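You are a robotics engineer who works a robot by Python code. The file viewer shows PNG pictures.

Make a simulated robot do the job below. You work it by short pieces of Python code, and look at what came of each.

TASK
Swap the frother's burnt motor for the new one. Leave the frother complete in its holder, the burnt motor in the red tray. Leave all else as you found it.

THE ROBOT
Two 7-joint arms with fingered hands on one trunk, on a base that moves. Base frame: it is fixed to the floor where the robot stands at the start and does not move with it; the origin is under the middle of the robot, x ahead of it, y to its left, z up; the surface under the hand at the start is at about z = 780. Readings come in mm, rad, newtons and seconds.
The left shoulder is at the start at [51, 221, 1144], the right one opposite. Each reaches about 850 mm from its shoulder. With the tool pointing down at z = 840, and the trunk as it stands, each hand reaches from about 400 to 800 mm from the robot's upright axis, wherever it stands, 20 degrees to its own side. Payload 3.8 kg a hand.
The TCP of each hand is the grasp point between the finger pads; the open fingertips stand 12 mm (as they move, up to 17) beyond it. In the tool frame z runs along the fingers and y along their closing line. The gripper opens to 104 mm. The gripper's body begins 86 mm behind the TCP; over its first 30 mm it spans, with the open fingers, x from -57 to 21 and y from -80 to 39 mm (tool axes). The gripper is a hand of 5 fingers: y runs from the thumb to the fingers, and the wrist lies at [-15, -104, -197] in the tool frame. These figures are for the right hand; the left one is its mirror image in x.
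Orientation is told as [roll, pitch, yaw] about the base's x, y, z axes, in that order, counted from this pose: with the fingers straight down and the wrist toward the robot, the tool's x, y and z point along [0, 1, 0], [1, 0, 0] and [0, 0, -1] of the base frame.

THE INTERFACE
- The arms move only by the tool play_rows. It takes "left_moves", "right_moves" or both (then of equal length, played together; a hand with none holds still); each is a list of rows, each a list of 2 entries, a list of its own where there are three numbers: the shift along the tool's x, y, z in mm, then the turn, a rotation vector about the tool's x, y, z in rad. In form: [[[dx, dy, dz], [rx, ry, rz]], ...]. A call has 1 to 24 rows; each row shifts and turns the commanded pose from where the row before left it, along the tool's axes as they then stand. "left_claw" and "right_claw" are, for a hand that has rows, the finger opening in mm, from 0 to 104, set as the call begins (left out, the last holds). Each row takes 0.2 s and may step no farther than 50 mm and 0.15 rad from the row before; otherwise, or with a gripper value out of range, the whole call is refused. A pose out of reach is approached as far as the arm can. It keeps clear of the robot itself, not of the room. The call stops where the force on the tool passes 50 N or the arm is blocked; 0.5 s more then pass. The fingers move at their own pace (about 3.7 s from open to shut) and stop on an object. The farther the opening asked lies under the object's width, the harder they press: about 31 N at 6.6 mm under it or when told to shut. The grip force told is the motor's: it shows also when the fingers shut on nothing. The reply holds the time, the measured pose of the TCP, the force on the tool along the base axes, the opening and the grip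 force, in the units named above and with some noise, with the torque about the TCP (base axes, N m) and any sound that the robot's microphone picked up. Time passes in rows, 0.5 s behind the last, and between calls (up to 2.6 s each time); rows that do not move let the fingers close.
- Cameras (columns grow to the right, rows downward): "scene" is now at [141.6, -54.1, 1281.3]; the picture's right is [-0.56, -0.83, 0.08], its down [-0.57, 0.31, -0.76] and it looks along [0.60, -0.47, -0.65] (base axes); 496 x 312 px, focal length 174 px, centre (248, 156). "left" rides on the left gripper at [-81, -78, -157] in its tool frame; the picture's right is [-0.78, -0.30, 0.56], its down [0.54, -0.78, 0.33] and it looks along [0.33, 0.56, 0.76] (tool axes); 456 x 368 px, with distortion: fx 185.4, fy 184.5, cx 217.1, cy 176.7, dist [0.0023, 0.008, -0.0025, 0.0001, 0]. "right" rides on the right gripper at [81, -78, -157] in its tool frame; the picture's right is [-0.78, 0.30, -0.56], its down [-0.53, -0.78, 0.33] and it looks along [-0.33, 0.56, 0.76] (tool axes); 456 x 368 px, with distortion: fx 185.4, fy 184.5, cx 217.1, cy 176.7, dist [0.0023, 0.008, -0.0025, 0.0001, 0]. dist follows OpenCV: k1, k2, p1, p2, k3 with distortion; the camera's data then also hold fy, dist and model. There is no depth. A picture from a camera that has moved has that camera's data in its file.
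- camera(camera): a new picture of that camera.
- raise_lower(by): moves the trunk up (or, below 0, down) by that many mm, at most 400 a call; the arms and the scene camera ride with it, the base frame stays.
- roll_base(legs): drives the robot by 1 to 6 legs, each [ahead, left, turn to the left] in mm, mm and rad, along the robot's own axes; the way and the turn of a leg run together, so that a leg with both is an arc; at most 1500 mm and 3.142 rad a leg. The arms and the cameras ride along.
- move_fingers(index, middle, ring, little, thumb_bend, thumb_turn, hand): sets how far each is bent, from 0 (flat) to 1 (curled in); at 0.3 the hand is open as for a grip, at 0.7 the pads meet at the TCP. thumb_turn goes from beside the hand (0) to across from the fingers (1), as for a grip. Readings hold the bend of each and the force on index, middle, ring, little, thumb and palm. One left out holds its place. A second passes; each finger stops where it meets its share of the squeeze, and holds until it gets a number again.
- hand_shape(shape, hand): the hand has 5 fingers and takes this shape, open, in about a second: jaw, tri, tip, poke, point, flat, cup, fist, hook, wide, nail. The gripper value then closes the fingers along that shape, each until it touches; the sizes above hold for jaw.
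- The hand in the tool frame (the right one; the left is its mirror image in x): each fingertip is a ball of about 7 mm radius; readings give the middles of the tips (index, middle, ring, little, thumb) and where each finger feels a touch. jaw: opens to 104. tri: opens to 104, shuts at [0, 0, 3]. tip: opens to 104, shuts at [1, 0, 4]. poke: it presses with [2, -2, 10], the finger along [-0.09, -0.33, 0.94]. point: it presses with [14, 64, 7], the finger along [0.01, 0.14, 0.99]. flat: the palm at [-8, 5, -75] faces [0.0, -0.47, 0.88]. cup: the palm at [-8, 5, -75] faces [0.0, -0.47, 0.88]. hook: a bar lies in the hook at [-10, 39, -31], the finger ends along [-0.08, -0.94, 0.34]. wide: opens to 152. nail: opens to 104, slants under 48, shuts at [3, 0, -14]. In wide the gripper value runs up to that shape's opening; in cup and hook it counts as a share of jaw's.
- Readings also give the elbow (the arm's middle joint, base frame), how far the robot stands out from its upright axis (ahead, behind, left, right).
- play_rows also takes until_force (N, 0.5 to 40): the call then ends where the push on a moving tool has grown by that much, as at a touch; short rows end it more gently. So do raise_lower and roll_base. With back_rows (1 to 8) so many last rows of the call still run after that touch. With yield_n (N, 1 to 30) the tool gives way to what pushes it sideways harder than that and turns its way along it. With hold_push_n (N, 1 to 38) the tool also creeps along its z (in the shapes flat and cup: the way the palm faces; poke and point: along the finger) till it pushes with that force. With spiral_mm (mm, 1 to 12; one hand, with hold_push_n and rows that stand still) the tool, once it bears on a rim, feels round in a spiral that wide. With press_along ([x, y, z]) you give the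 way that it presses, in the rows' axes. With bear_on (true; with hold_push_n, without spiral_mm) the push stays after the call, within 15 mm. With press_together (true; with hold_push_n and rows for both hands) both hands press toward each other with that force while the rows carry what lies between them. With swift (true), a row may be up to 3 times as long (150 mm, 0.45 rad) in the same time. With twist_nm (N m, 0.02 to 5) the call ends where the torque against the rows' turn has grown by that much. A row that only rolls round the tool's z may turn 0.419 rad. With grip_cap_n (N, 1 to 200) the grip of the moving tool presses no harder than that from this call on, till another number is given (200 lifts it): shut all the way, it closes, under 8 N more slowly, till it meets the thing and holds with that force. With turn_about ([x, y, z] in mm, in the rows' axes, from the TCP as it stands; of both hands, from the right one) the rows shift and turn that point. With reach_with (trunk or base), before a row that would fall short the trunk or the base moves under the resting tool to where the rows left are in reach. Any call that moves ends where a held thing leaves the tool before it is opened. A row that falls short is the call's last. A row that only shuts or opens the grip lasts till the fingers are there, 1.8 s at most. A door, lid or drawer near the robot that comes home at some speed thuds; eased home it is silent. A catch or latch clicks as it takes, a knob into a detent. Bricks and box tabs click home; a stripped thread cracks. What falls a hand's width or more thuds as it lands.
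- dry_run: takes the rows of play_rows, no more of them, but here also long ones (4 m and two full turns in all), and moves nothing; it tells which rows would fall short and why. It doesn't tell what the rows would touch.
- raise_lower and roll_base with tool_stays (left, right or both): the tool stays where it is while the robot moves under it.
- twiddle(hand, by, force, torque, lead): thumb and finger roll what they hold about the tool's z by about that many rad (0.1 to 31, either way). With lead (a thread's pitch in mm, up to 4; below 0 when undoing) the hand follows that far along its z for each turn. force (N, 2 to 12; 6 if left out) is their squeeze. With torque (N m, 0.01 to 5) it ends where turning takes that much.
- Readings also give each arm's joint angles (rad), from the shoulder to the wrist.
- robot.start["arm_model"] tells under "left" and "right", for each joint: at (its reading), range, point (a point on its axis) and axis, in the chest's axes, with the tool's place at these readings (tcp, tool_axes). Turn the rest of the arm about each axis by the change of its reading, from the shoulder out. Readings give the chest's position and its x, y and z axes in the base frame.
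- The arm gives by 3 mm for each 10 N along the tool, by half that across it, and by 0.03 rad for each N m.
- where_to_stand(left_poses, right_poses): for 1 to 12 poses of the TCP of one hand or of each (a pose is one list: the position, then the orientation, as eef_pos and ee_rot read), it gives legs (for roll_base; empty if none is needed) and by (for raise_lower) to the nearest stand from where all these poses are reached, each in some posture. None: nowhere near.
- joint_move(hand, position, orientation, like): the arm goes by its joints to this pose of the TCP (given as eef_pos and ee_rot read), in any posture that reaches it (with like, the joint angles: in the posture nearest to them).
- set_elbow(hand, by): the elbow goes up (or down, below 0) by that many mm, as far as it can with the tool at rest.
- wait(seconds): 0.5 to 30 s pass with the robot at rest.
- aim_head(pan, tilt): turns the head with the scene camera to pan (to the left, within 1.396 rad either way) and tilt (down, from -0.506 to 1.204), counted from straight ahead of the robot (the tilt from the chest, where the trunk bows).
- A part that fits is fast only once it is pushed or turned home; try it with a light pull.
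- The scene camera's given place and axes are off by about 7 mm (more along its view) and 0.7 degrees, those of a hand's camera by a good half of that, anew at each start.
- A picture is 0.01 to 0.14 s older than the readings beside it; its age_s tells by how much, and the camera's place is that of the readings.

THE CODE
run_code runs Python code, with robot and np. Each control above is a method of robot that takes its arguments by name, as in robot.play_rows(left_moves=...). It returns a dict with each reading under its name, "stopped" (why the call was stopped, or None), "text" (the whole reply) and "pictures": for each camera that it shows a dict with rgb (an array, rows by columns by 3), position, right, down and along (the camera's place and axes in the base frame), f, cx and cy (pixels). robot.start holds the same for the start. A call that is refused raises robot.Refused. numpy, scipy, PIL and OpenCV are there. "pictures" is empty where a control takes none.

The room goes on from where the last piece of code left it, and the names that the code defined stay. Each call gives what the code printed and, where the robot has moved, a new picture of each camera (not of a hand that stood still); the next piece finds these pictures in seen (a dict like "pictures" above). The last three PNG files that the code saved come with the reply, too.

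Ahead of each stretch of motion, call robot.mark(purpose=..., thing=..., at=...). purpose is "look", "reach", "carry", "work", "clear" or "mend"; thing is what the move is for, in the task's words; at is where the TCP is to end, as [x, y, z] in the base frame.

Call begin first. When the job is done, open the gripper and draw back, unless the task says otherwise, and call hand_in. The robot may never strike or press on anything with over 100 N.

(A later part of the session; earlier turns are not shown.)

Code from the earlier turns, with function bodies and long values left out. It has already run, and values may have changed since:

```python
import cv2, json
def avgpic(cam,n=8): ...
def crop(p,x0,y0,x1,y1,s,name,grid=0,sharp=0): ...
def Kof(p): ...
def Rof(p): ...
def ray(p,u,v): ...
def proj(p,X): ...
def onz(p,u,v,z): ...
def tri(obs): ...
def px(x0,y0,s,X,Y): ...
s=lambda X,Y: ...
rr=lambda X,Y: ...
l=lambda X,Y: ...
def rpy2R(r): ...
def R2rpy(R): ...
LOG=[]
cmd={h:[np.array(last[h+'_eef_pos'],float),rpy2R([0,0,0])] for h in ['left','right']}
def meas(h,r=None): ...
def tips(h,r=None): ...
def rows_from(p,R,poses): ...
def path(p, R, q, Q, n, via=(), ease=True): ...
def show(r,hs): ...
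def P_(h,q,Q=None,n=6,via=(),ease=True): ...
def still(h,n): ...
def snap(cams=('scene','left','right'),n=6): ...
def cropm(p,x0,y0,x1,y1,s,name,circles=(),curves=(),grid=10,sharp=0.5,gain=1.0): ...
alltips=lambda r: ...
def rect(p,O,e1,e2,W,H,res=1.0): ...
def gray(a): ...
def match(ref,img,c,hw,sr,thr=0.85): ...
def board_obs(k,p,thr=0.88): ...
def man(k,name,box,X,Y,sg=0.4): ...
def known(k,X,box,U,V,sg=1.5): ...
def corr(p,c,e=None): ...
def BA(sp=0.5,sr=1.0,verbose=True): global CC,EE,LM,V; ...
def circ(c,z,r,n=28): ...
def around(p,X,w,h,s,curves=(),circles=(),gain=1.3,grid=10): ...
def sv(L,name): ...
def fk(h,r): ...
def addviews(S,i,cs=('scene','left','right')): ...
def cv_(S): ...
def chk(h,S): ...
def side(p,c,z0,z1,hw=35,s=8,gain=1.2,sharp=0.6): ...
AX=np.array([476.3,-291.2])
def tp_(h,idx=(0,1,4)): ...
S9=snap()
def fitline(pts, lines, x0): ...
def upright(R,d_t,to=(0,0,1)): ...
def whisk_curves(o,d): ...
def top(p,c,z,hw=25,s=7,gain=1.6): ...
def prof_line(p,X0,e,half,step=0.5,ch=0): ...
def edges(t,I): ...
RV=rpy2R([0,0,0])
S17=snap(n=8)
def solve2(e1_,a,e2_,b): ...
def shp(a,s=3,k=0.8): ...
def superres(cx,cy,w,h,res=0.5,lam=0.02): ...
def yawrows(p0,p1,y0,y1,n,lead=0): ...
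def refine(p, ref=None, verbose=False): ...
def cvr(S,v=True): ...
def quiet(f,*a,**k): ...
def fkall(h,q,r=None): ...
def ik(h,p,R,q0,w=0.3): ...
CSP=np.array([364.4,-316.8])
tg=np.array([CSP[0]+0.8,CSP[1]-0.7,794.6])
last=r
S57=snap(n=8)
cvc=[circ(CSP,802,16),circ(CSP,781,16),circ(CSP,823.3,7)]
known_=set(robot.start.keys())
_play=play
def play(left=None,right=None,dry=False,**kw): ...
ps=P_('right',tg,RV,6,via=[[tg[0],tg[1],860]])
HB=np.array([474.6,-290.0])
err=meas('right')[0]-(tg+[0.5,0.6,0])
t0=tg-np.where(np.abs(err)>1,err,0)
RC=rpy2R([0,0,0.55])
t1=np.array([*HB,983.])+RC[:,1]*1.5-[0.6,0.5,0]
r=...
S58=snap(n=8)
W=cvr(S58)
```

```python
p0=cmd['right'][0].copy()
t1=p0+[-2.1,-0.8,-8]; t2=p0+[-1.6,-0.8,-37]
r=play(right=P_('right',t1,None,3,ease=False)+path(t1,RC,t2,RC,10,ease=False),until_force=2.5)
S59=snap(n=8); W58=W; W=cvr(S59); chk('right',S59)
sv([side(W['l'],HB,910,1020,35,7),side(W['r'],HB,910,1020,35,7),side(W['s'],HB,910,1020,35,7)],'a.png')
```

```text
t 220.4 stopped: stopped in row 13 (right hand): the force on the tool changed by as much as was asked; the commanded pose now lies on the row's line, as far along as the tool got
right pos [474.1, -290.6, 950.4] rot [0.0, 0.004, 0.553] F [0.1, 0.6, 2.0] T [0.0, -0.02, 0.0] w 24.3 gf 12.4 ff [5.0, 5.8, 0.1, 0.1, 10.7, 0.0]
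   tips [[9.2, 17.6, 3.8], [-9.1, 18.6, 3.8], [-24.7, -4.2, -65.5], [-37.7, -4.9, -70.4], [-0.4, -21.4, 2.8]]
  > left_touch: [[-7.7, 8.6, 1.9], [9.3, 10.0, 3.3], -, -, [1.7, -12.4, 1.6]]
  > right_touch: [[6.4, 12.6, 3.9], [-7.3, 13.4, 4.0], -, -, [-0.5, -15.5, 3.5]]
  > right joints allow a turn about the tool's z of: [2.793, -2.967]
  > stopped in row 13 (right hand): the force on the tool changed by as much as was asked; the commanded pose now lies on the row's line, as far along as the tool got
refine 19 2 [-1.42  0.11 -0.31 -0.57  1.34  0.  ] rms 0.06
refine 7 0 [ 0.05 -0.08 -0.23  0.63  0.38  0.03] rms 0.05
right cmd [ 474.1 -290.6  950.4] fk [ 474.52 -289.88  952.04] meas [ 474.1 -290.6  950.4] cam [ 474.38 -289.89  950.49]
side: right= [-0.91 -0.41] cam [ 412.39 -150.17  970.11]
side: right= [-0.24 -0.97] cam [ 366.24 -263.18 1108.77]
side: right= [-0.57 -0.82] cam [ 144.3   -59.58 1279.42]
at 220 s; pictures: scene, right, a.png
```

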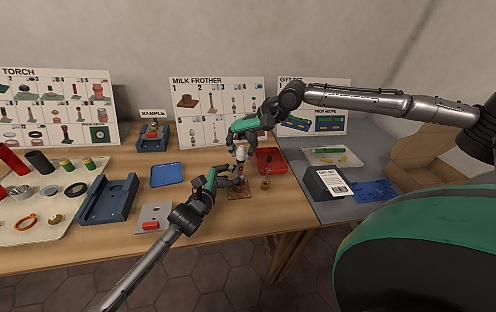

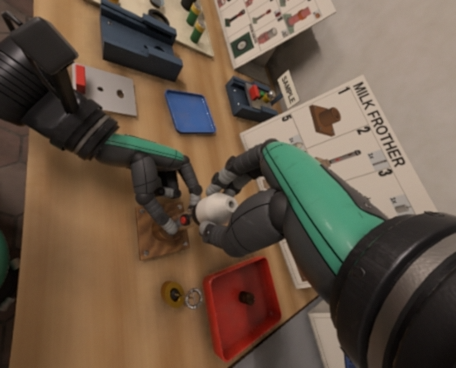

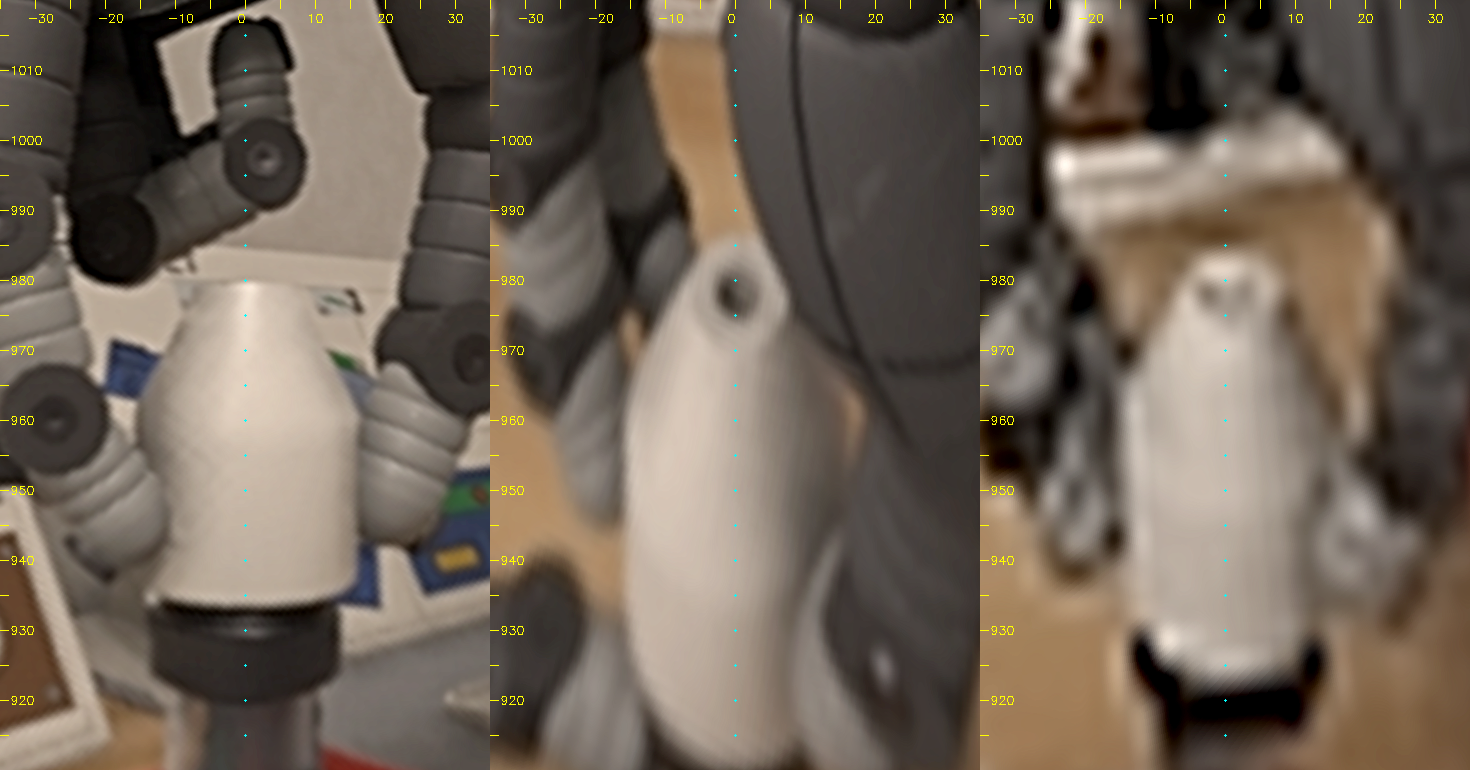

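```python
S60=snap(n=4); W=cvr(S60)
from PIL import Image
a=side(W['l'],HB,905,1000,hw=40,s=7)
b=cv2.resize(W['l']['rgb'].astype(np.uint8),None,fx=665/368,fy=665/368,interpolation=cv2.INTER_CUBIC)
sv([a,b[:665]],'a.png')
sv([cv2.resize(W['s']['rgb'].astype(np.uint8),None,fx=2,fy=2,interpolation=cv2.INTER_CUBIC)],'b.png')
```

```text
refine 19 2 [-1.42  0.11 -0.32 -0.56  1.32  0.  ] rms 0.06
refine 7 0 [ 0.06 -0.09 -0.22  0.61  0.39  0.02] rms 0.05
side: right= [-0.91 -0.41] cam [ 412.38 -150.17  970.11]
at 220 s; pictures: a.png, b.png
```

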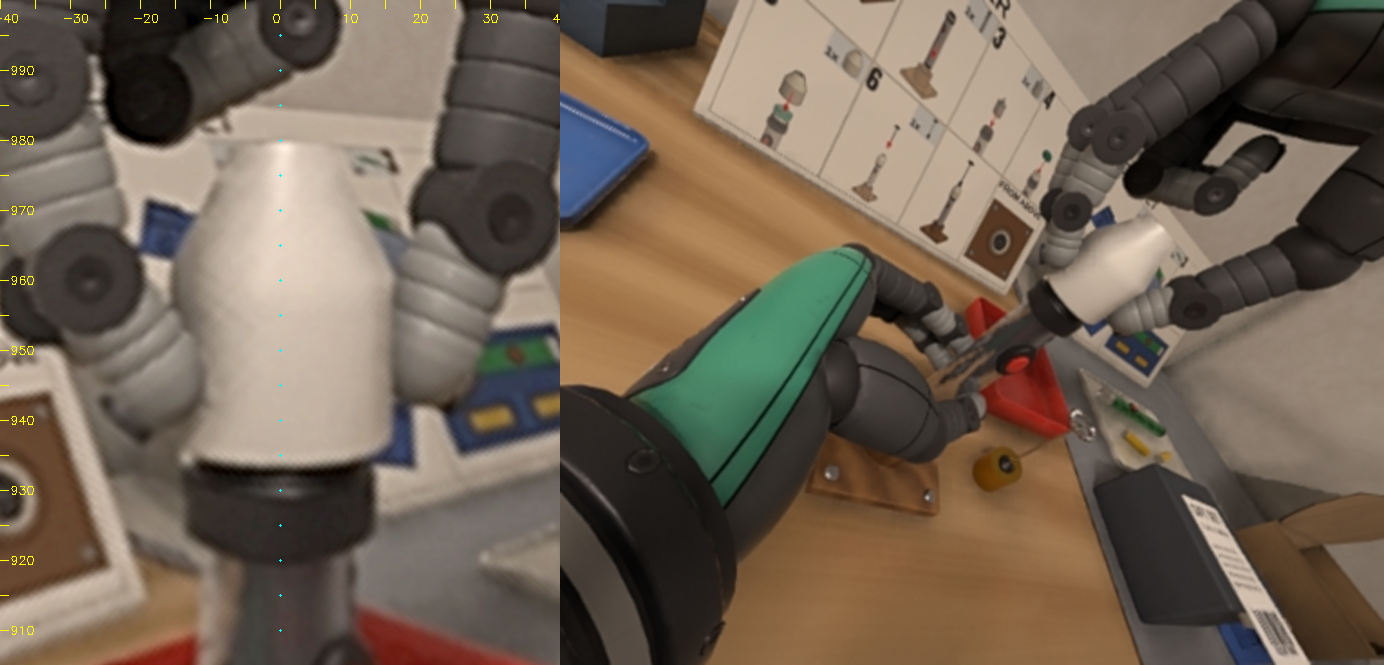

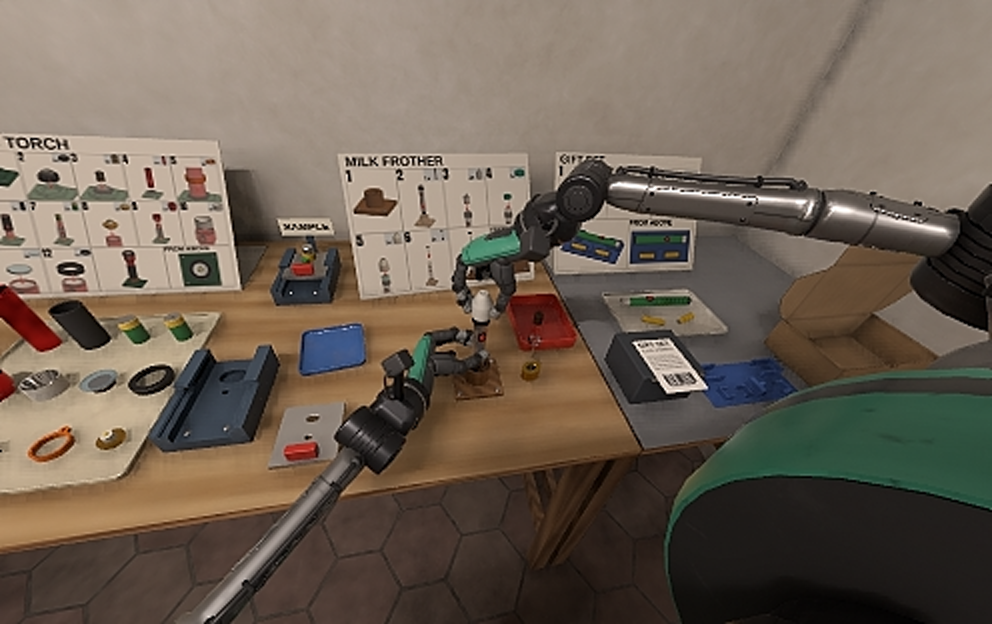

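```python
robot.mark(purpose='work',thing="frother's cap",at=[474.1,-290.6,946.5])
p=cmd['right'][0].copy()
r=play(right=yawrows(p,p,0.55,-1.2,7),hold_push_n=3,twist_nm=0.12,grip_cap_n=12)
print(r['left_eef_pos'],r['left_contact_force'],r['left_wrist_torque'])
S=snap(n=4); W=cvr(S)
sv([side(cvr(S60,False)['l'],HB,905,1000,hw=40,s=7),side(W['l'],HB,905,1000,hw=40,s=7)],'a.png')
```

```text
t 222.3 stopped: None
right pos [474.1, -290.5, 950.8] rot [0.0, 0.0, -1.198] F [1.4, -0.5, 2.8] T [-0.05, -0.01, 0.03] w 24.0 gf 12.1 ff [5.7, 6.0, 0.1, 0.1, 10.4, 0.0]
   tips [[9.2, 17.6, 3.8], [-9.1, 18.6, 3.8], [-24.7, -4.2, -65.5], [-37.7, -4.9, -70.4], [-0.8, -21.0, 3.3]]
  > left_touch: [[-7.3, 9.1, 2.0], [8.9, 10.3, 3.3], -, -, [1.0, -13.3, 1.7]]
  > right_touch: [[7.3, 12.6, 3.7], [-7.8, 13.8, 4.3], -, -, [-1.0, -16.4, 3.6]]
  > right joints allow a turn about the tool's z of: [1.047, -4.712]
[476.5, -289.6, 863.1] [-1.9, 0.0, 2.6] [0.04, 0.03, -0.03]
refine 20 2 [-1.63  0.07 -0.38 -0.85  1.41 -0.02] rms 0.06
refine 7 0 [ 0.34  0.56 -0.35  0.19  3.05 -0.29] rms 0.07
side: right= [-0.91 -0.41] cam [ 412.38 -150.17  970.11]
side: right= [-0.91 -0.41] cam [ 411.77 -149.88  970.24]
at 222 s; pictures: scene, right, a.png
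```

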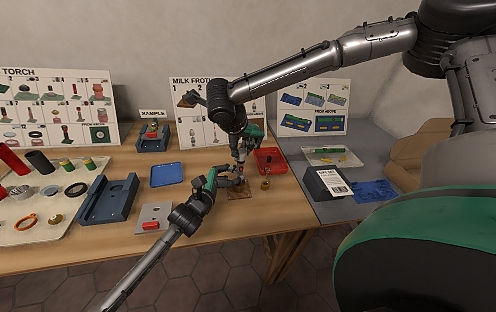

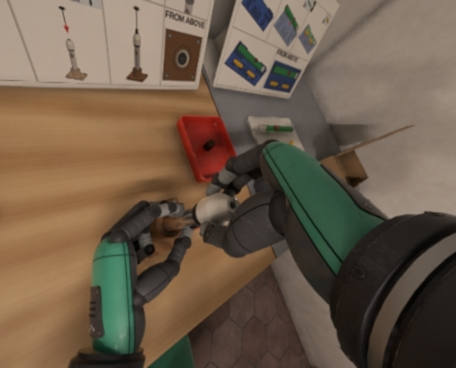

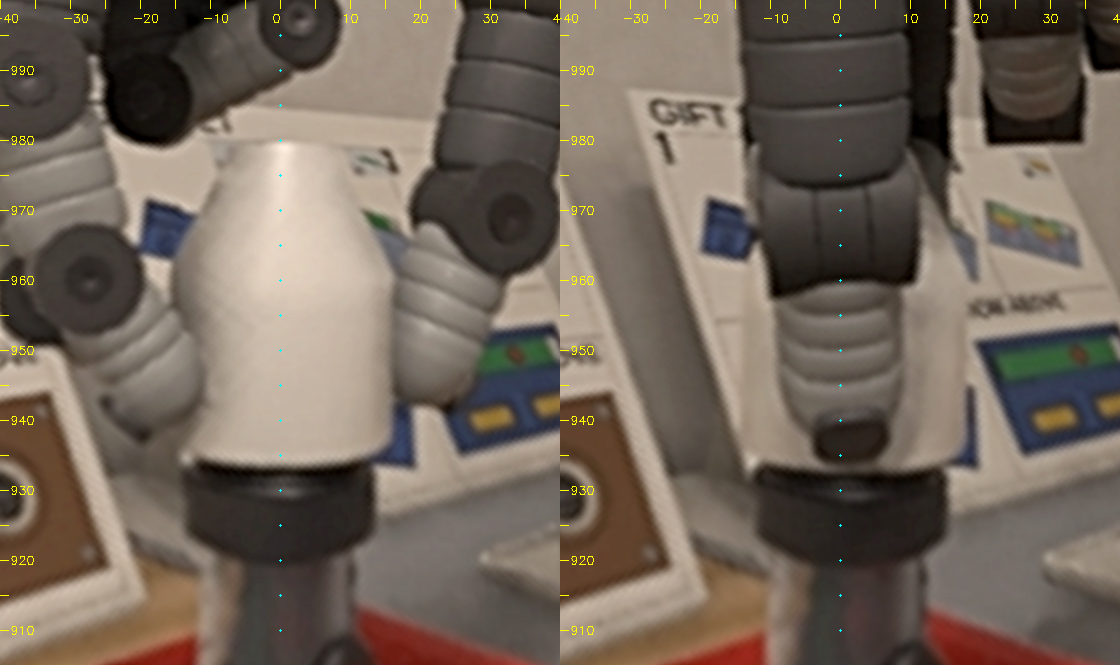

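```python
cmd['right'][0]=np.array([474.1,-290.6,950.4])
XY=np.array([474.4,-290.4])
def stroke(z,grip=12,tw=0.12,push=None,y1=-1.2,n=11):
    p0=cmd['right'][0].copy(); y0=float(last['right_ee_rot'][2]) if last['stopped'] else -1.2
    p=np.r_[XY,z]
    quiet(play,right=yawrows(p0,p,y0,1.95,max(4,int(np.ceil((1.95-y0)/0.32))),lead=2),right_claw=42)
    quiet(play,right=still('right',1),right_claw=0,grip_cap_n=grip)
    kw=dict(twist_nm=tw)
    q=p-[0,0,(1.95-y1)/(2*np.pi)*1.5+0.6]
    if push: kw['hold_push_n']=push; q=p
    r=quiet(play,right=yawrows(p,q,1.95,y1,n),**kw)
    cmd['right'][0][:2]=XY
    if r['stopped']:
        cmd['right'][1]=rpy2R([0,0,r['right_ee_rot'][2]]); print(r['text'].split('\n')[-1])
    return r
robot.mark(purpose='work',thing="frother's cap",at=[474.4,-290.4,948])
r=stroke(950,push=3)
Sa=snap(('left',),n=4); Wa=cvr(Sa)
ims=[side(W['l'],HB,905,1000,hw=30,s=7),side(Wa['l'],HB,905,1000,hw=30,s=7)]
if not r['stopped']:
    r=stroke(949.2,push=3)
    Sb=snap(('left',),n=4); Wb=cvr(Sb); ims.append(side(Wb['l'],HB,905,1000,hw=30,s=7))
sv(ims,'a.png')
```

```text
t 226.4 None R [474.2, -289.7, 950.6] 1.95 F [0.1, -0.2, 0.8] T [0.0, -0.02, -0.02] w 41.3 | L [476.7, -290.7, 863.6] [-0.3, 0.2, 1.9] []
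t 227.9 None R [474.5, -290.0, 950.2] 1.95 F [-0.5, -0.1, -0.1] T [-0.01, 0.01, 0.01] w 22.4 | L [476.9, -290.5, 863.5] [-0.3, 0.4, 2.1] []
t 230.6 None R [474.4, -288.9, 948.7] -1.2 F [0.6, -0.8, 3.0] T [-0.09, -0.05, 0.02] w 22.3 | L [476.8, -289.9, 864.7] [-0.8, 1.5, 1.2] []
refine 20 2 [-1.27  0.33 -0.42 -0.22  1.06 -0.07] rms 0.07
side: right= [-0.91 -0.41] cam [ 411.77 -149.88  970.24]
side: right= [-0.91 -0.41] cam [ 411.82 -149.43  970.03]
t 234.6 None R [474.3, -289.4, 947.2] 1.95 F [-0.6, 0.2, -0.6] T [0.02, -0.02, 0.03] w 41.6 | L [476.5, -291.2, 862.5] [0.9, 0.4, 0.1] []
t 236.3 None R [474.6, -289.4, 946.8] 1.95 F [0.4, 0.1, 0.5] T [0.01, -0.03, 0.01] w 25.9 | L [476.6, -291.1, 862.5] [-0.2, -0.8, 1.4] []
t 239.0 None R [474.2, -289.9, 945.7] -1.2 F [0.5, -0.5, 2.8] T [-0.02, -0.03, 0.01] w 23.3 | L [475.6, -290.5, 863.0] [0.3, 1.8, 0.4] []
refine 20 2 [-1.5   0.25 -0.3  -0.2   1.31 -0.1 ] rms 0.06
side: right= [-0.91 -0.41] cam [ 412.13 -149.45  969.88]
at 239 s; pictures: scene, right, a.png
```

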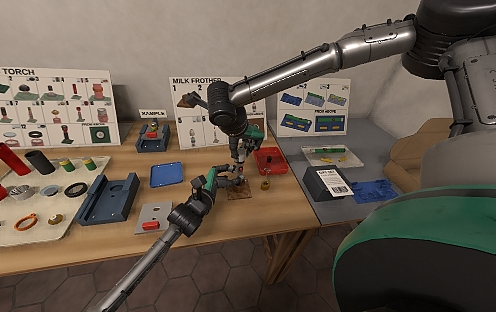

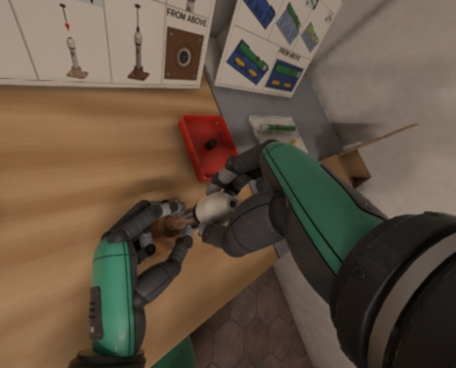

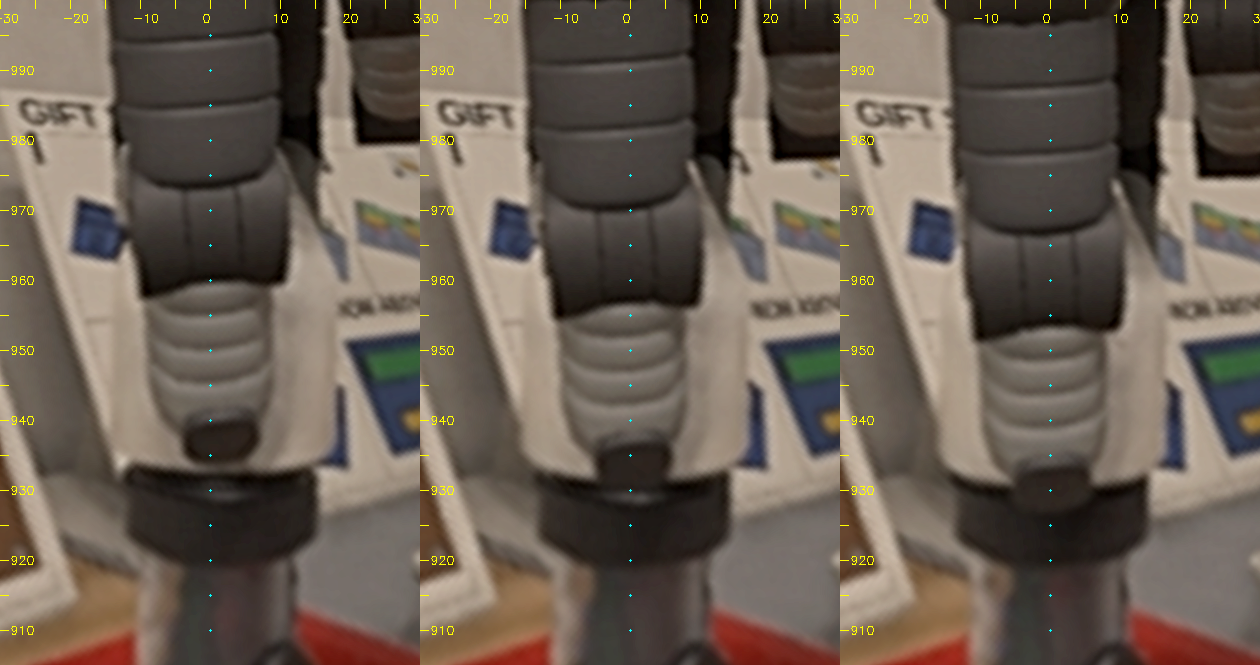

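```python
cmd['right'][0][2]=944.2
robot.mark(purpose='work',thing="frother's cap",at=[474.4,-290.4,946])
ims=[]
for z in (948.5,947.7,947.0):
    r=stroke(z,grip=14,tw=0.11)
    Sa=snap(('left',),n=3); Wa=cvr(Sa); ims.append(side(Wa['l'],HB,905,1000,hw=30,s=7))
    if r['stopped']: break
sv(ims,'a.png')
show(r,['right','left'])
```

```text
t 243.0 None R [475.8, -289.7, 949.9] 1.95 F [-0.2, 0.1, -0.6] T [0.03, 0.01, 0.03] w 41.5 | L [475.8, -290.9, 862.5] [-0.4, 0.2, -0.7] []
t 244.7 None R [473.0, -289.2, 949.6] 1.95 F [0.4, -0.9, 0.4] T [-0.02, 0.0, 0.02] w 25.1 | L [475.7, -290.7, 862.7] [-1.1, 1.0, 0.5] []
t 247.6 None R [473.2, -288.1, 947.5] -1.2 F [0.8, -1.5, 1.6] T [-0.05, -0.06, -0.01] w 23.6 | L [475.3, -290.9, 863.3] [-1.1, 1.1, 1.4] []
refine 20 2 [-1.5   0.31 -0.35 -0.31  1.27  0.06] rms 0.06
side: right= [-0.91 -0.41] cam [ 411.75 -149.91  970.27]
t 251.5 None R [474.0, -289.8, 948.0] 1.95 F [-0.5, -1.0, 0.7] T [-0.01, -0.01, -0.04] w 43.1 | L [477.9, -291.8, 862.9] [-1.0, 0.3, 0.5] []
t 253.2 None R [474.3, -289.9, 947.6] 1.95 F [-1.4, -0.6, 0.2] T [-0.01, 0.02, 0.06] w 26.1 | L [478.0, -291.4, 862.9] [-0.4, 0.9, -0.1] []
t 255.9 None R [474.3, -289.4, 947.6] -1.2 F [1.4, 0.0, 1.3] T [-0.08, -0.01, -0.01] w 24.6 | L [478.0, -291.7, 862.9] [-1.6, -0.3, 0.0] []
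refine 20 2 [ 0.23 -0.04 -0.76 -1.53  1.34 -0.36] rms 0.07
side: right= [-0.91 -0.41] cam [ 412.31 -150.25  969.69]
t 260.1 None R [472.9, -290.2, 948.5] 1.96 F [0.4, -0.2, 0.5] T [0.02, 0.0, -0.02] w 41.9 | L [478.2, -291.7, 862.9] [1.0, 0.9, 1.2] []
t 261.6 None R [473.1, -290.2, 948.1] 1.95 F [0.2, -0.4, -0.9] T [0.0, 0.0, -0.02] w 24.5 | L [478.2, -291.4, 862.9] [-1.0, 0.9, 0.5] []
t 264.5 None R [473.3, -289.8, 946.3] -1.2 F [0.0, -0.8, 1.2] T [-0.05, -0.04, 0.03] w 23.6 | L [478.0, -291.5, 862.7] [-0.3, 0.8, -0.5] []
refine 20 2 [ 0.25  0.25 -0.79 -1.03  1.19 -0.29] rms 0.07
side: right= [-0.91 -0.41] cam [ 412.06 -150.18  969.44]
t 264.5 stopped: None
right pos [473.3, -289.8, 946.3] rot [-0.005, -0.004, -1.195] F [0.0, -0.8, 1.2] T [-0.05, -0.04, 0.03] w 23.6 gf 14.9 ff [7.1, 7.2, 0.1, 0.1, 13.1, 0.0]
   tips [[8.7, 19.3, 3.9], [-8.0, 19.0, 3.0], [-25.4, -3.5, -66.0], [-36.6, -5.3, -70.9], [1.6, -19.7, 2.7]]
left pos [478.0, -291.5, 862.7] rot [-1.361, -0.002, -0.087] F [-0.3, 0.8, -0.5] T [0.01, 0.01, -0.05] w 14.5 gf 18.4 ff [9.8, 8.5, 0.0, 0.0, 17.7, 0.1]
   tips [[-8.4, 13.4, 4.3], [9.3, 14.1, 3.8], [25.0, -4.7, -65.0], [37.0, -5.8, -70.0], [-0.1, -17.1, 2.4]]
  > left_touch: [[-8.9, 8.9, 2.8], [9.3, 9.8, 3.0], -, -, [0.0, -11.6, 1.0]]
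  > right_touch: [[7.2, 14.7, 3.7], [-6.2, 15.5, 3.4], -, -, [1.2, -14.8, 2.6]]
  > right joints allow a turn about the tool's z of: [1.047, -4.712]
at 265 s; pictures: scene, a.png
```

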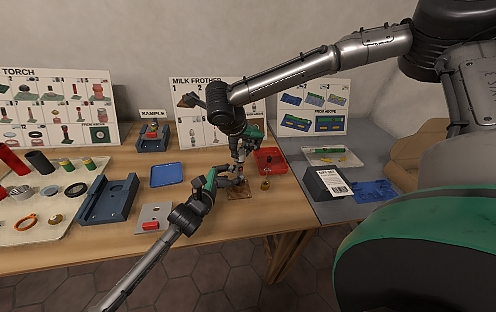

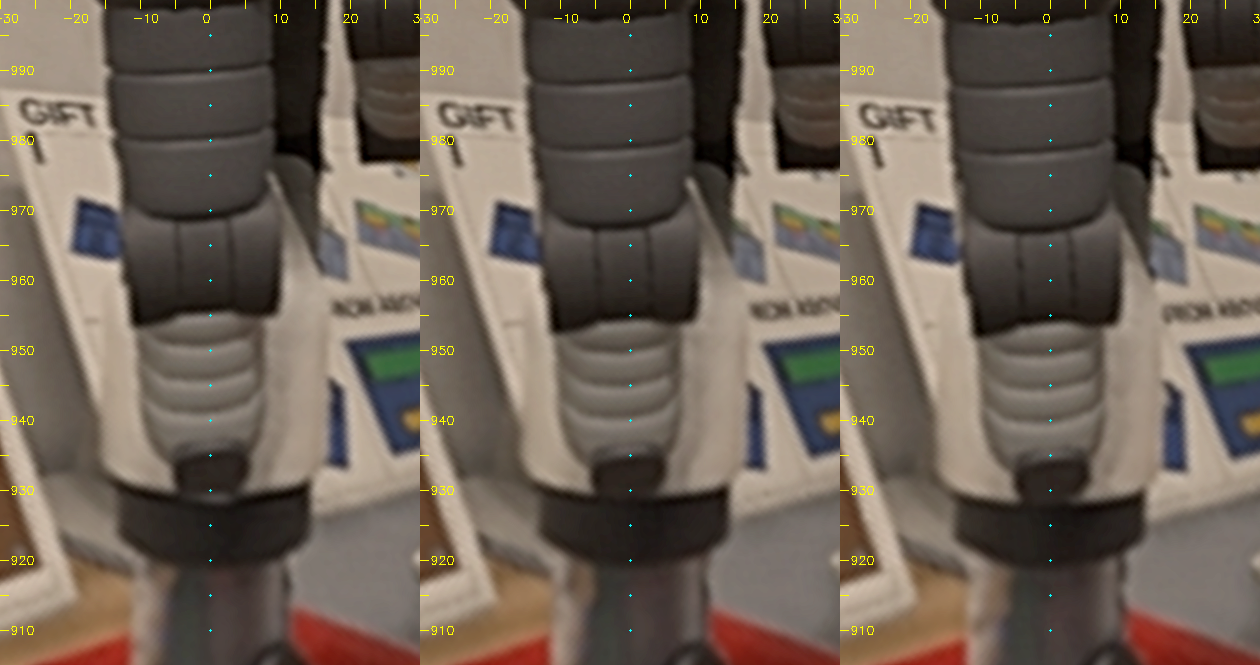

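```python
robot.mark(purpose='work',thing="frother's cap",at=[474.4,-290.4,946])
p=np.r_[XY,946.8]
quiet(play,right=yawrows(cmd['right'][0].copy(),p,-1.2,1.95,10,lead=2),right_claw=42)
quiet(play,right=still('right',1),left=still('left',1),right_claw=0,left_claw=0,grip_cap_n=24)
Sa=snap(('left',),n=3); Wa=cvr(Sa)
rows=[(p-[0,0,0.04*i],rpy2R([0,0,1.95-0.125*i])) for i in range(1,25)]
r=play(right=rows,twist_nm=0.18)
print(r['left_wrist_torque'],r['left_contact_force'])
if r['stopped']:
    cmd['right']=[np.r_[XY,946.4],rpy2R([0,0,r['right_ee_rot'][2]])]
Sb=snap(('left',),n=3); Wb=cvr(Sb)
sv([side(Wa['l'],HB,885,1000,hw=40,s=7),side(Wb['l'],HB,885,1000,hw=40,s=7)],'a.png')
```

```text
t 268.5 None R [473.5, -289.7, 947.3] 1.95 F [-0.1, -1.0, 0.7] T [0.01, 0.03, -0.03] w 42.0 | L [478.0, -291.8, 862.9] [-0.3, 0.6, 0.4] []
t 270.0 None R [473.7, -289.8, 946.8] 1.95 F [-0.3, -0.7, -0.2] T [0.01, 0.03, -0.02] w 21.6 | L [478.2, -291.6, 863.0] [0.2, 0.8, 1.0] []
refine 19 2 [ 0.23  0.25 -0.69 -0.79  1.33 -0.38] rms 0.07
t 273.4 stopped: stopped in row 14 (right hand): the torque grew by the amount asked; the commanded pose is now the measured one
right pos [474.4, -289.5, 947.1] rot [0.008, -0.005, 0.314] F [-0.5, 0.9, 0.1] T [0.05, -0.05, 0.14] w 20.7 gf 23.9 ff [13.8, 12.0, 0.0, 0.1, 23.4, 0.0]
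   tips [[7.8, 15.9, 4.0], [-9.2, 19.3, 4.2], [-24.8, -5.2, -65.4], [-36.9, -5.2, -70.7], [-3.4, -19.5, 3.3]]
  > left_touch: [[-7.6, 10.2, 1.9], [10.3, 11.6, 2.8], -, -, [1.4, -10.0, 1.8]]
  > right_touch: [[6.3, 13.2, 3.7], [-8.2, 15.4, 4.2], -, -, [-2.3, -16.4, 2.7]]
  > right joints allow a turn about the tool's z of: [2.618, -3.316]
  > stopped in row 14 (right hand): the torque grew by the amount asked; the commanded pose is now the measured one
[0.07, 0.04, -0.15] [0.1, -1.1, 2.0]
refine 19 2 [ 0.1   1.27 -1.48 -2.2   1.37 -1.05] rms 0.1
side: right= [-0.91 -0.41] cam [ 411.93 -150.24  969.38]
side: right= [-0.91 -0.4 ] cam [ 412.92 -150.64  970.17]
at 273 s; pictures: scene, right, a.png
```

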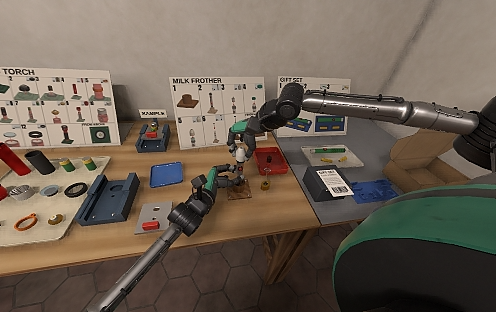

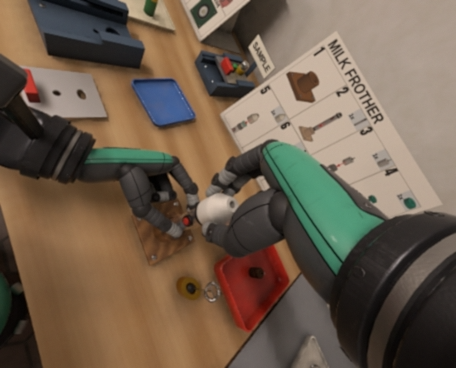

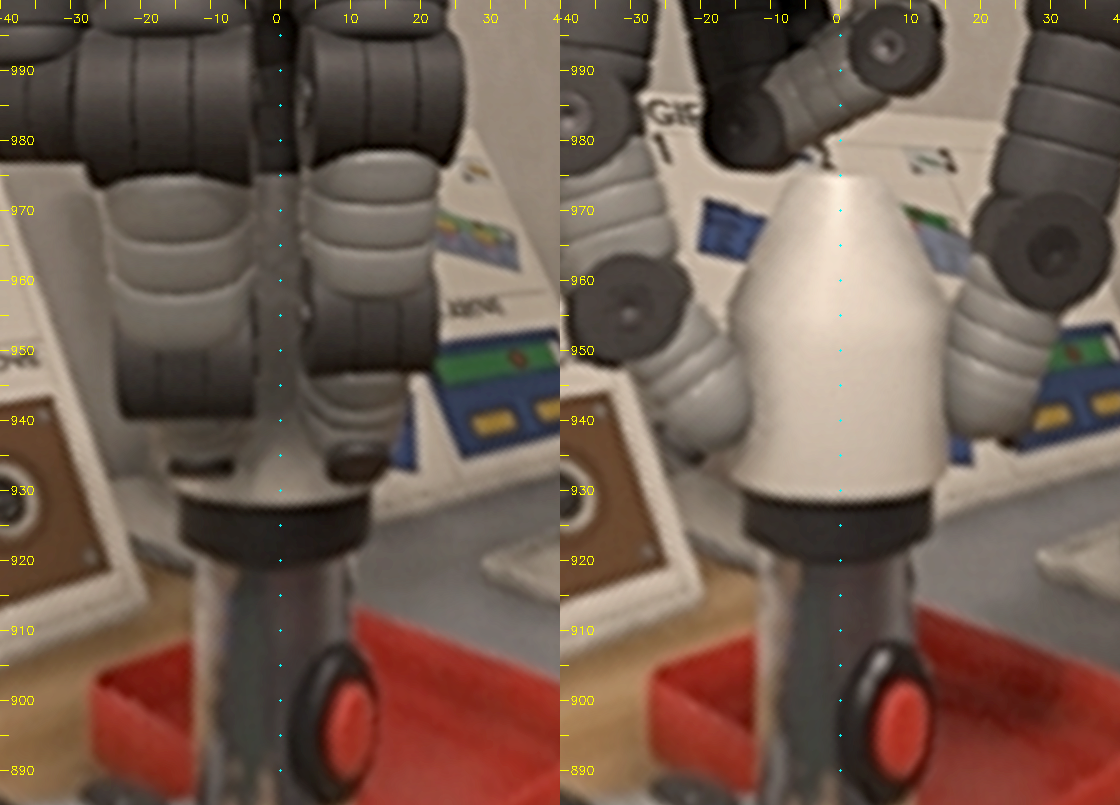

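```python
names=[k for k,v in globals().items() if isinstance(v,dict) and 'r' in v and isinstance(v['r'],dict) and 'time_s' in v['r']]
for k in sorted(names,key=lambda k:globals()[k]['r']['time_s']):
    v=globals()[k]; print(k,v['r']['time_s'],[c for c in v if c!='r'],v['r']['left_eef_pos'],v['r']['right_eef_pos'],v['r']['right_ee_rot'],v['r']['right_shape'],v['r']['right_width'])
```

```text
S0 0.0 ['scene', 'left', 'right'] [494.8, -48.6, 1160.3] [294.1, -444.2, 1142.8] [-0.001, 0.0, 0.0] jaw 103.8
S1 4.7 ['scene', 'left', 'right'] [500.2, -242.9, 1034.7] [451.9, -440.0, 1030.0] [-0.001, 0.002, 0.0] tri 58.8
S2 6.7 ['scene', 'left', 'right'] [478.0, -289.7, 984.5] [452.1, -440.2, 1029.8] [-0.001, 0.002, 0.0] tri 58.8
S3 8.6 ['scene', 'left', 'right'] [477.9, -289.6, 984.6] [452.1, -440.2, 1029.9] [-0.001, 0.0, 0.0] tri 58.8
S4 10.2 ['scene', 'left', 'right'] [478.6, -290.6, 991.4] [452.2, -440.3, 1029.8] [-0.001, 0.0, 0.0] tri 58.8
S5 17.2 ['scene', 'left', 'right'] [481.4, -232.5, 874.8] [468.8, -338.4, 1075.6] [0.608, 0.001, -0.171] tip 90.9
S6 21.2 ['scene', 'left', 'right'] [476.5, -289.8, 862.7] [477.2, -293.5, 1006.2] [0.609, 0.0, -0.169] tip 15.5
S7 23.1 ['scene', 'left', 'right'] [476.4, -289.7, 862.5] [477.1, -293.7, 1006.3] [0.609, 0.0, -0.169] tip 15.5
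S8 24.4 ['scene', 'left', 'right'] [476.2, -291.6, 863.8] [474.5, -290.7, 1006.8] [0.609, 0.0, -0.169] tip 0.1
S9 27.7 ['scene', 'left', 'right'] [476.8, -290.4, 862.3] [475.1, -292.2, 986.2] [0.61, 0.001, -0.171] tip 27.4
S10 29.9 ['scene', 'left', 'right'] [476.7, -290.5, 862.2] [475.0, -293.2, 986.3] [0.61, 0.001, -0.171] tip 7.5
S11 31.6 ['scene', 'left', 'right'] [476.8, -290.4, 862.3] [475.5, -292.6, 1010.7] [0.608, -0.002, -0.171] tip 8.5
S12 34.4 ['scene', 'left', 'right'] [476.8, -290.4, 862.2] [436.1, -386.2, 830.4] [0.643, -0.139, -0.319] tip 7.5
S13 34.4 ['scene', 'left', 'right'] [476.8, -290.4, 862.2] [436.1, -386.2, 830.4] [0.643, -0.139, -0.319] tip 7.5
S14 36.8 ['scene', 'left', 'right'] [476.8, -290.4, 862.1] [437.0, -386.2, 814.2] [0.69, 0.088, -0.322] tip 7.9
S15 38.0 ['scene', 'left', 'right'] [476.6, -290.4, 862.3] [435.5, -388.4, 813.9] [0.69, 0.086, -0.322] tip 6.2
S16 39.5 ['scene', 'left', 'right'] [476.8, -290.4, 862.2] [436.9, -388.0, 813.4] [0.69, 0.088, -0.322] tip 17.9
S17 43.6 ['scene', 'left', 'right'] [476.9, -290.4, 862.2] [476.8, -289.2, 999.3] [0.002, 0.001, -0.001] tri 98.4
S18 45.7 ['scene', 'left', 'right'] [477.0, -290.5, 862.6] [476.5, -287.8, 947.9] [0.002, 0.001, -0.001] tri 41.4
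S19 47.4 ['scene', 'left', 'right'] [477.0, -290.5, 862.6] [476.4, -287.9, 947.7] [0.002, 0.001, -0.001] tri 23.0
S20 49.1 ['scene', 'left', 'right'] [476.2, -289.8, 870.0] [475.5, -287.2, 956.2] [0.0, 0.002, -0.001] tri 22.2
S21 50.6 ['scene', 'left', 'right'] [476.9, -289.7, 870.3] [475.4, -287.8, 959.8] [0.0, 0.001, 0.0] tri 18.9
S21b 50.6 ['left'] [476.9, -289.7, 870.3] [475.4, -287.8, 959.8] [0.0, 0.001, 0.0] tri 18.9
S22 52.1 ['scene', 'left', 'right'] [476.9, -291.6, 867.1] [475.4, -288.4, 968.6] [0.002, 0.002, 0.0] tri 17.9
S23 55.8 ['scene', 'left', 'right'] [476.8, -290.0, 859.8] [475.0, -288.3, 945.7] [0.002, 0.001, -0.001] tri 40.3
S24a 57.4 ['scene', 'left', 'right'] [477.0, -290.2, 859.7] [475.1, -288.4, 945.3] [0.0, 0.001, -0.001] tri 25.3
S24 59.5 ['scene', 'left', 'right'] [478.0, -289.6, 858.6] [477.6, -287.2, 946.9] [0.001, 0.002, 0.594] tri 22.8
S25 61.7 ['scene', 'left', 'right'] [478.0, -290.3, 859.1] [475.0, -287.5, 945.4] [0.006, 0.0, 0.904] tri 20.2
S26a 63.1 ['scene', 'left', 'right'] [476.9, -289.2, 858.7] [476.3, -288.0, 946.8] [0.002, 0.003, 0.903] tri 24.1
S26 65.1 ['scene', 'left', 'right'] [477.2, -288.7, 858.7] [476.5, -288.4, 947.0] [-0.001, -0.005, 1.949] tri 25.5
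S27 69.2 ['scene', 'left', 'right'] [476.8, -288.7, 858.8] [477.1, -288.3, 946.8] [0.0, 0.004, -1.197] tri 43.5
S28 73.6 ['scene', 'left', 'right'] [475.8, -291.0, 859.4] [477.4, -290.4, 947.1] [-0.002, -0.002, 1.951] tri 21.9
S29 98.4 ['scene', 'left', 'right'] [476.1, -290.6, 860.5] [475.4, -288.5, 951.3] [0.001, -0.005, 1.95] tri 22.0
S30 115.6 ['scene', 'left', 'right'] [475.9, -290.8, 860.2] [477.1, -291.0, 952.9] [-0.004, 0.0, 1.948] tri 25.6
S31 117.8 ['scene', 'left', 'right'] [475.9, -290.8, 860.3] [476.4, -290.5, 994.7] [-0.006, -0.001, 1.944] tri 25.6
S32 120.9 ['scene', 'left', 'right'] [475.8, -290.7, 860.3] [400.2, -330.4, 999.6] [-0.001, 0.002, 0.446] tri 25.6
S33 124.8 ['scene', 'left', 'right'] [475.7, -290.7, 860.3] [365.5, -316.6, 793.4] [-0.002, 0.002, 0.0] tri 25.5
S34 129.6 ['scene', 'left', 'right'] [476.0, -290.5, 860.1] [477.6, -290.3, 953.6] [-0.002, 0.002, 0.0] tri 40.7
S35 131.5 ['scene', 'left', 'right'] [475.9, -290.6, 860.0] [479.4, -289.0, 955.7] [-0.002, 0.002, 0.0] tri 16.7
S36 132.8 ['scene', 'left', 'right'] [475.9, -290.6, 860.0] [479.9, -288.7, 964.5] [-0.002, 0.002, 0.0] tri 16.4
S37 137.7 ['scene', 'left', 'right'] [475.3, -289.8, 858.7] [352.4, -376.5, 791.6] [-0.002, 0.002, 0.0] tri 17.1
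S38 142.7 ['scene', 'left', 'right'] [475.5, -289.8, 858.6] [477.6, -287.0, 952.9] [-0.002, 0.002, 0.0] tri 30.8
S39 145.4 ['scene', 'left', 'right'] [475.6, -289.8, 858.5] [477.1, -288.0, 952.7] [-0.002, 0.002, 0.0] tri 10.9
S40 147.0 ['scene', 'left', 'right'] [475.6, -289.8, 858.5] [477.8, -288.8, 971.0] [-0.002, 0.002, 0.0] tri 10.5
S41 151.0 ['scene', 'left', 'right'] [477.0, -289.7, 859.1] [542.3, -486.4, 808.7] [-0.002, 0.002, 0.0] tri 9.8
S43 154.4 ['left'] [476.8, -289.9, 858.8] [542.4, -486.5, 808.7] [-0.002, 0.002, 0.0] tri 33.1
S44 158.1 ['scene', 'left', 'right'] [669.3, -97.7, 808.8] [358.0, -375.3, 794.2] [-0.002, 0.002, 0.0] tri 35.3
S45 163.5 ['scene', 'left', 'right'] [477.4, -294.2, 971.5] [362.3, -398.7, 904.4] [-0.002, 0.002, 0.0] tri 13.1
S46 163.5 ['scene', 'left', 'right'] [477.4, -294.2, 971.5] [362.3, -398.7, 904.4] [-0.002, 0.002, 0.0] tri 13.1
S47 166.7 ['scene', 'left', 'right'] [477.2, -294.2, 971.8] [360.8, -389.6, 797.1] [-0.002, 0.002, 0.0] tri 13.1
S48 170.8 ['scene', 'left', 'right'] [477.4, -293.1, 951.1] [359.6, -388.9, 799.6] [-0.002, 0.002, 0.0] tri 34.2
S49 176.6 ['scene', 'left', 'right'] [477.1, -290.3, 863.2] [363.4, -387.6, 792.3] [-0.002, 0.001, 0.0] tri 34.4
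S50 181.8 ['scene', 'left', 'right'] [477.0, -290.1, 863.2] [362.2, -388.3, 792.3] [0.001, -0.001, 0.001] tri 13.8
S52 185.0 ['scene', 'left', 'right'] [477.1, -290.3, 863.3] [340.6, -386.9, 814.3] [0.001, 0.002, 0.0] nail 92.2
S53 191.5 ['scene', 'left', 'right'] [477.0, -290.3, 863.5] [356.5, -393.2, 799.2] [0.001, 0.002, 0.0] nail 35.4
S54 196.7 ['scene', 'left', 'right'] [476.9, -290.3, 863.7] [357.4, -393.1, 772.4] [0.001, 0.0, 0.0] nail 20.3
S55 200.5 ['scene', 'left', 'right'] [476.9, -290.5, 863.5] [476.8, -290.5, 960.3] [0.001, 0.002, -0.001] nail 19.8
S56 203.5 ['scene', 'left', 'right'] [477.8, -291.3, 863.8] [474.7, -290.6, 937.7] [0.001, 0.002, 0.0] nail 22.0
S57 210.0 ['scene', 'left', 'right'] [477.9, -291.3, 863.7] [381.6, -311.8, 876.7] [0.001, 0.002, 0.0] tri 41.8
S58 217.3 ['scene', 'left', 'right'] [477.8, -291.3, 863.7] [475.3, -289.0, 983.9] [0.0, 0.006, 0.553] tri 24.5
S59 220.4 ['scene', 'left', 'right'] [477.8, -291.4, 863.6] [474.1, -290.6, 950.4] [0.0, 0.004, 0.553] tri 24.3
S60 220.4 ['scene', 'left', 'right'] [477.8, -291.4, 863.6] [474.1, -290.6, 950.4] [0.0, 0.004, 0.553] tri 24.3
S 222.3 ['scene', 'left', 'right'] [476.5, -289.6, 863.1] [474.1, -290.5, 950.8] [0.0, 0.0, -1.198] tri 24.0
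Sa 270.0 ['left'] [478.2, -291.6, 863.0] [473.7, -289.8, 946.8] [0.002, -0.001, 1.953] tri 21.6
Sb 273.4 ['left'] [475.9, -291.8, 863.3] [474.4, -289.5, 947.1] [0.008, -0.005, 0.314] tri 20.7
at 273 s; pictures: none, as the robot has not moved
```

```python
S61=snap(n=5); W=cvr(S61)
W17=cvr(S17); W9=cvr(S9)
sv([side(W17['l'],AX,885,1000,hw=28,s=8),side(W9['l'],AX,885,1000,hw=28,s=8),side(W['l'],HB,885,1000,hw=28,s=8)],'a.png')
```

```text
refine 19 2 [ 0.1   1.25 -1.49 -2.25  1.36 -1.06] rms 0.11
refine 15 0 [ 0.74 -0.03  1.   -0.35 -0.24  0.81] rms 0.05
refine 20 2 [ 0.15 -0.08  0.34 -0.24  0.77  0.58] rms 0.05
refine 18 0 [-0.4  -0.33  0.67  0.04 -1.78 -1.03] rms 0.08
refine 20 2 [ 0.07 -0.15  0.33 -0.41  0.92  0.7 ] rms 0.05
refine 23 0 [-0.09 -0.44 -0.2   1.64 -1.03 -1.26] rms 0.05
side: right= [-0.91 -0.41] cam [ 412.19 -148.98  969.22]
side: right= [-0.91 -0.41] cam [ 412.27 -148.92  969.3 ]
side: right= [-0.91 -0.4 ] cam [ 412.93 -150.64  970.19]
at 273 s; pictures: a.png
```

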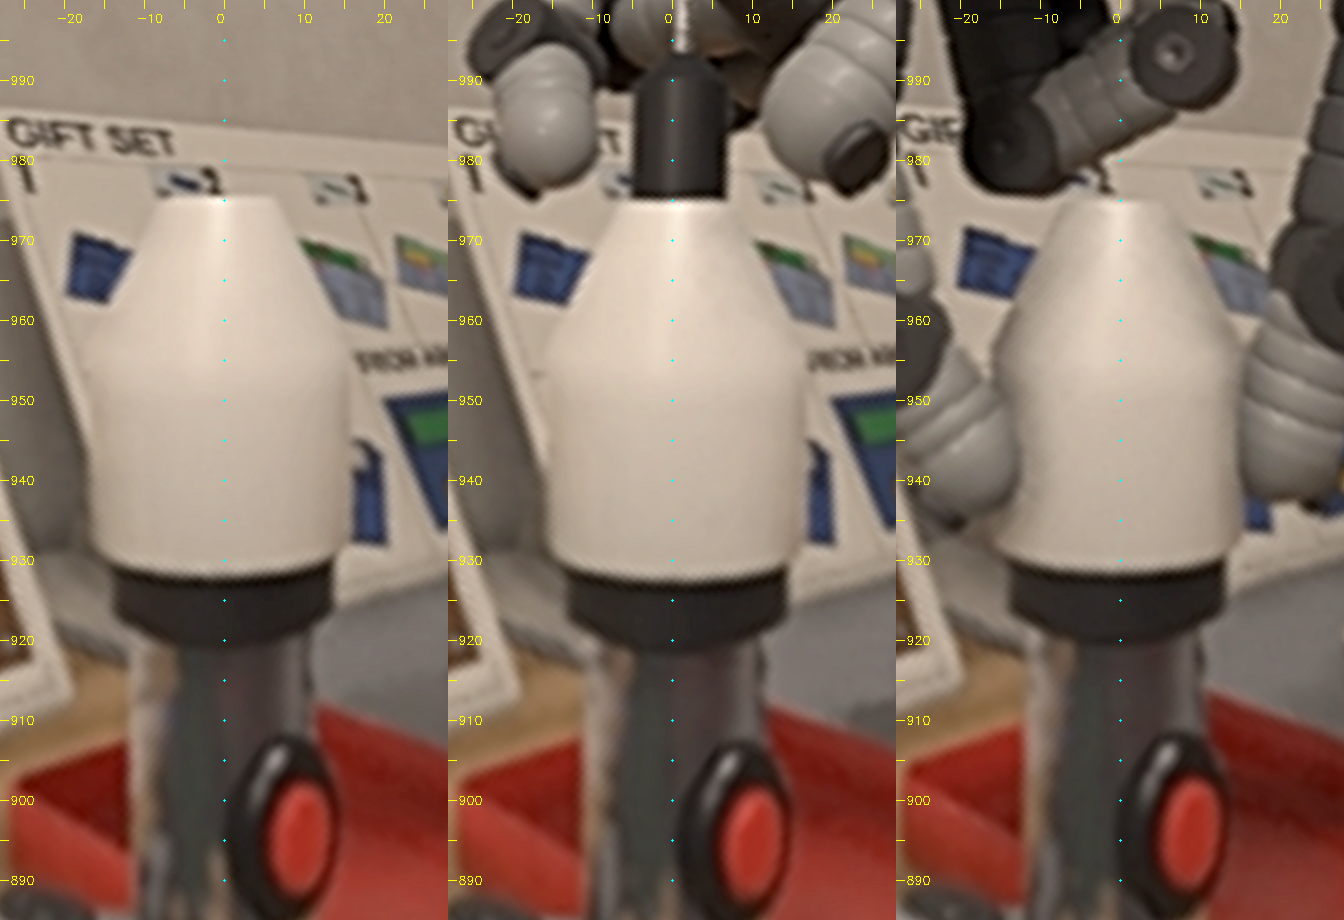

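```python
robot.mark(purpose='work',thing="frother's cap",at=[474.4,-290.4,946])
p=cmd['right'][0].copy(); y0=0.314
rows=[(p,rpy2R([0,0,y0-0.05*i])) for i in range(1,7)]
r=play(right=rows,twist_nm=0.11)
print(r['left_wrist_torque'],r['left_contact_force'],r['left_fingertips'])
cmd['right']=[np.r_[XY,946.4],rpy2R([0,0,r['right_ee_rot'][2]])] if r['stopped'] else cmd['right']
Sb=snap(('left',),n=4); Wb=cvr(Sb)
sv([side(W['l'],HB,885,1000,hw=40,s=7),side(Wb['l'],HB,885,1000,hw=40,s=7)],'a.png')
```

```text
t 275.1 stopped: None
right pos [474.5, -289.8, 947.3] rot [0.003, -0.008, 0.016] F [0.7, 3.6, 1.7] T [0.0, -0.06, 0.06] w 20.3 gf 24.3 ff [15.3, 12.0, 0.1, 0.0, 23.2, 0.0]
   tips [[7.9, 16.7, 4.3], [-8.3, 17.1, 3.2], [-24.8, -5.2, -65.4], [-36.9, -5.2, -70.7], [2.9, -21.4, 3.0]]
  > left_touch: [[-7.2, 8.3, -1.6], [8.9, 10.1, 1.0], -, -, [1.7, -10.4, -2.3]]
  > right_touch: [[6.9, 12.3, 4.1], [-5.9, 12.8, 5.0], -, -, [3.4, -15.5, 2.7]]
  > right joints allow a turn about the tool's z of: [2.269, -3.491]
[0.01, -0.02, -0.05] [-0.4, -12.0, 0.4] [[-7.8, 10.1, 3.5], [8.0, 14.0, 4.0], [25.0, -4.7, -65.0], [37.0, -5.8, -70.0], [0.7, -13.4, 1.5]]
refine 18 1 [ 0.05  1.58 -0.95 -1.14  1.96 -0.19] rms 0.05
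side: right= [-0.91 -0.4 ] cam [ 412.93 -150.64  970.19]
side: right= [-0.9  -0.43] cam [ 411.25 -155.83  970.2 ]
at 275 s; pictures: scene, right, left, a.png
```

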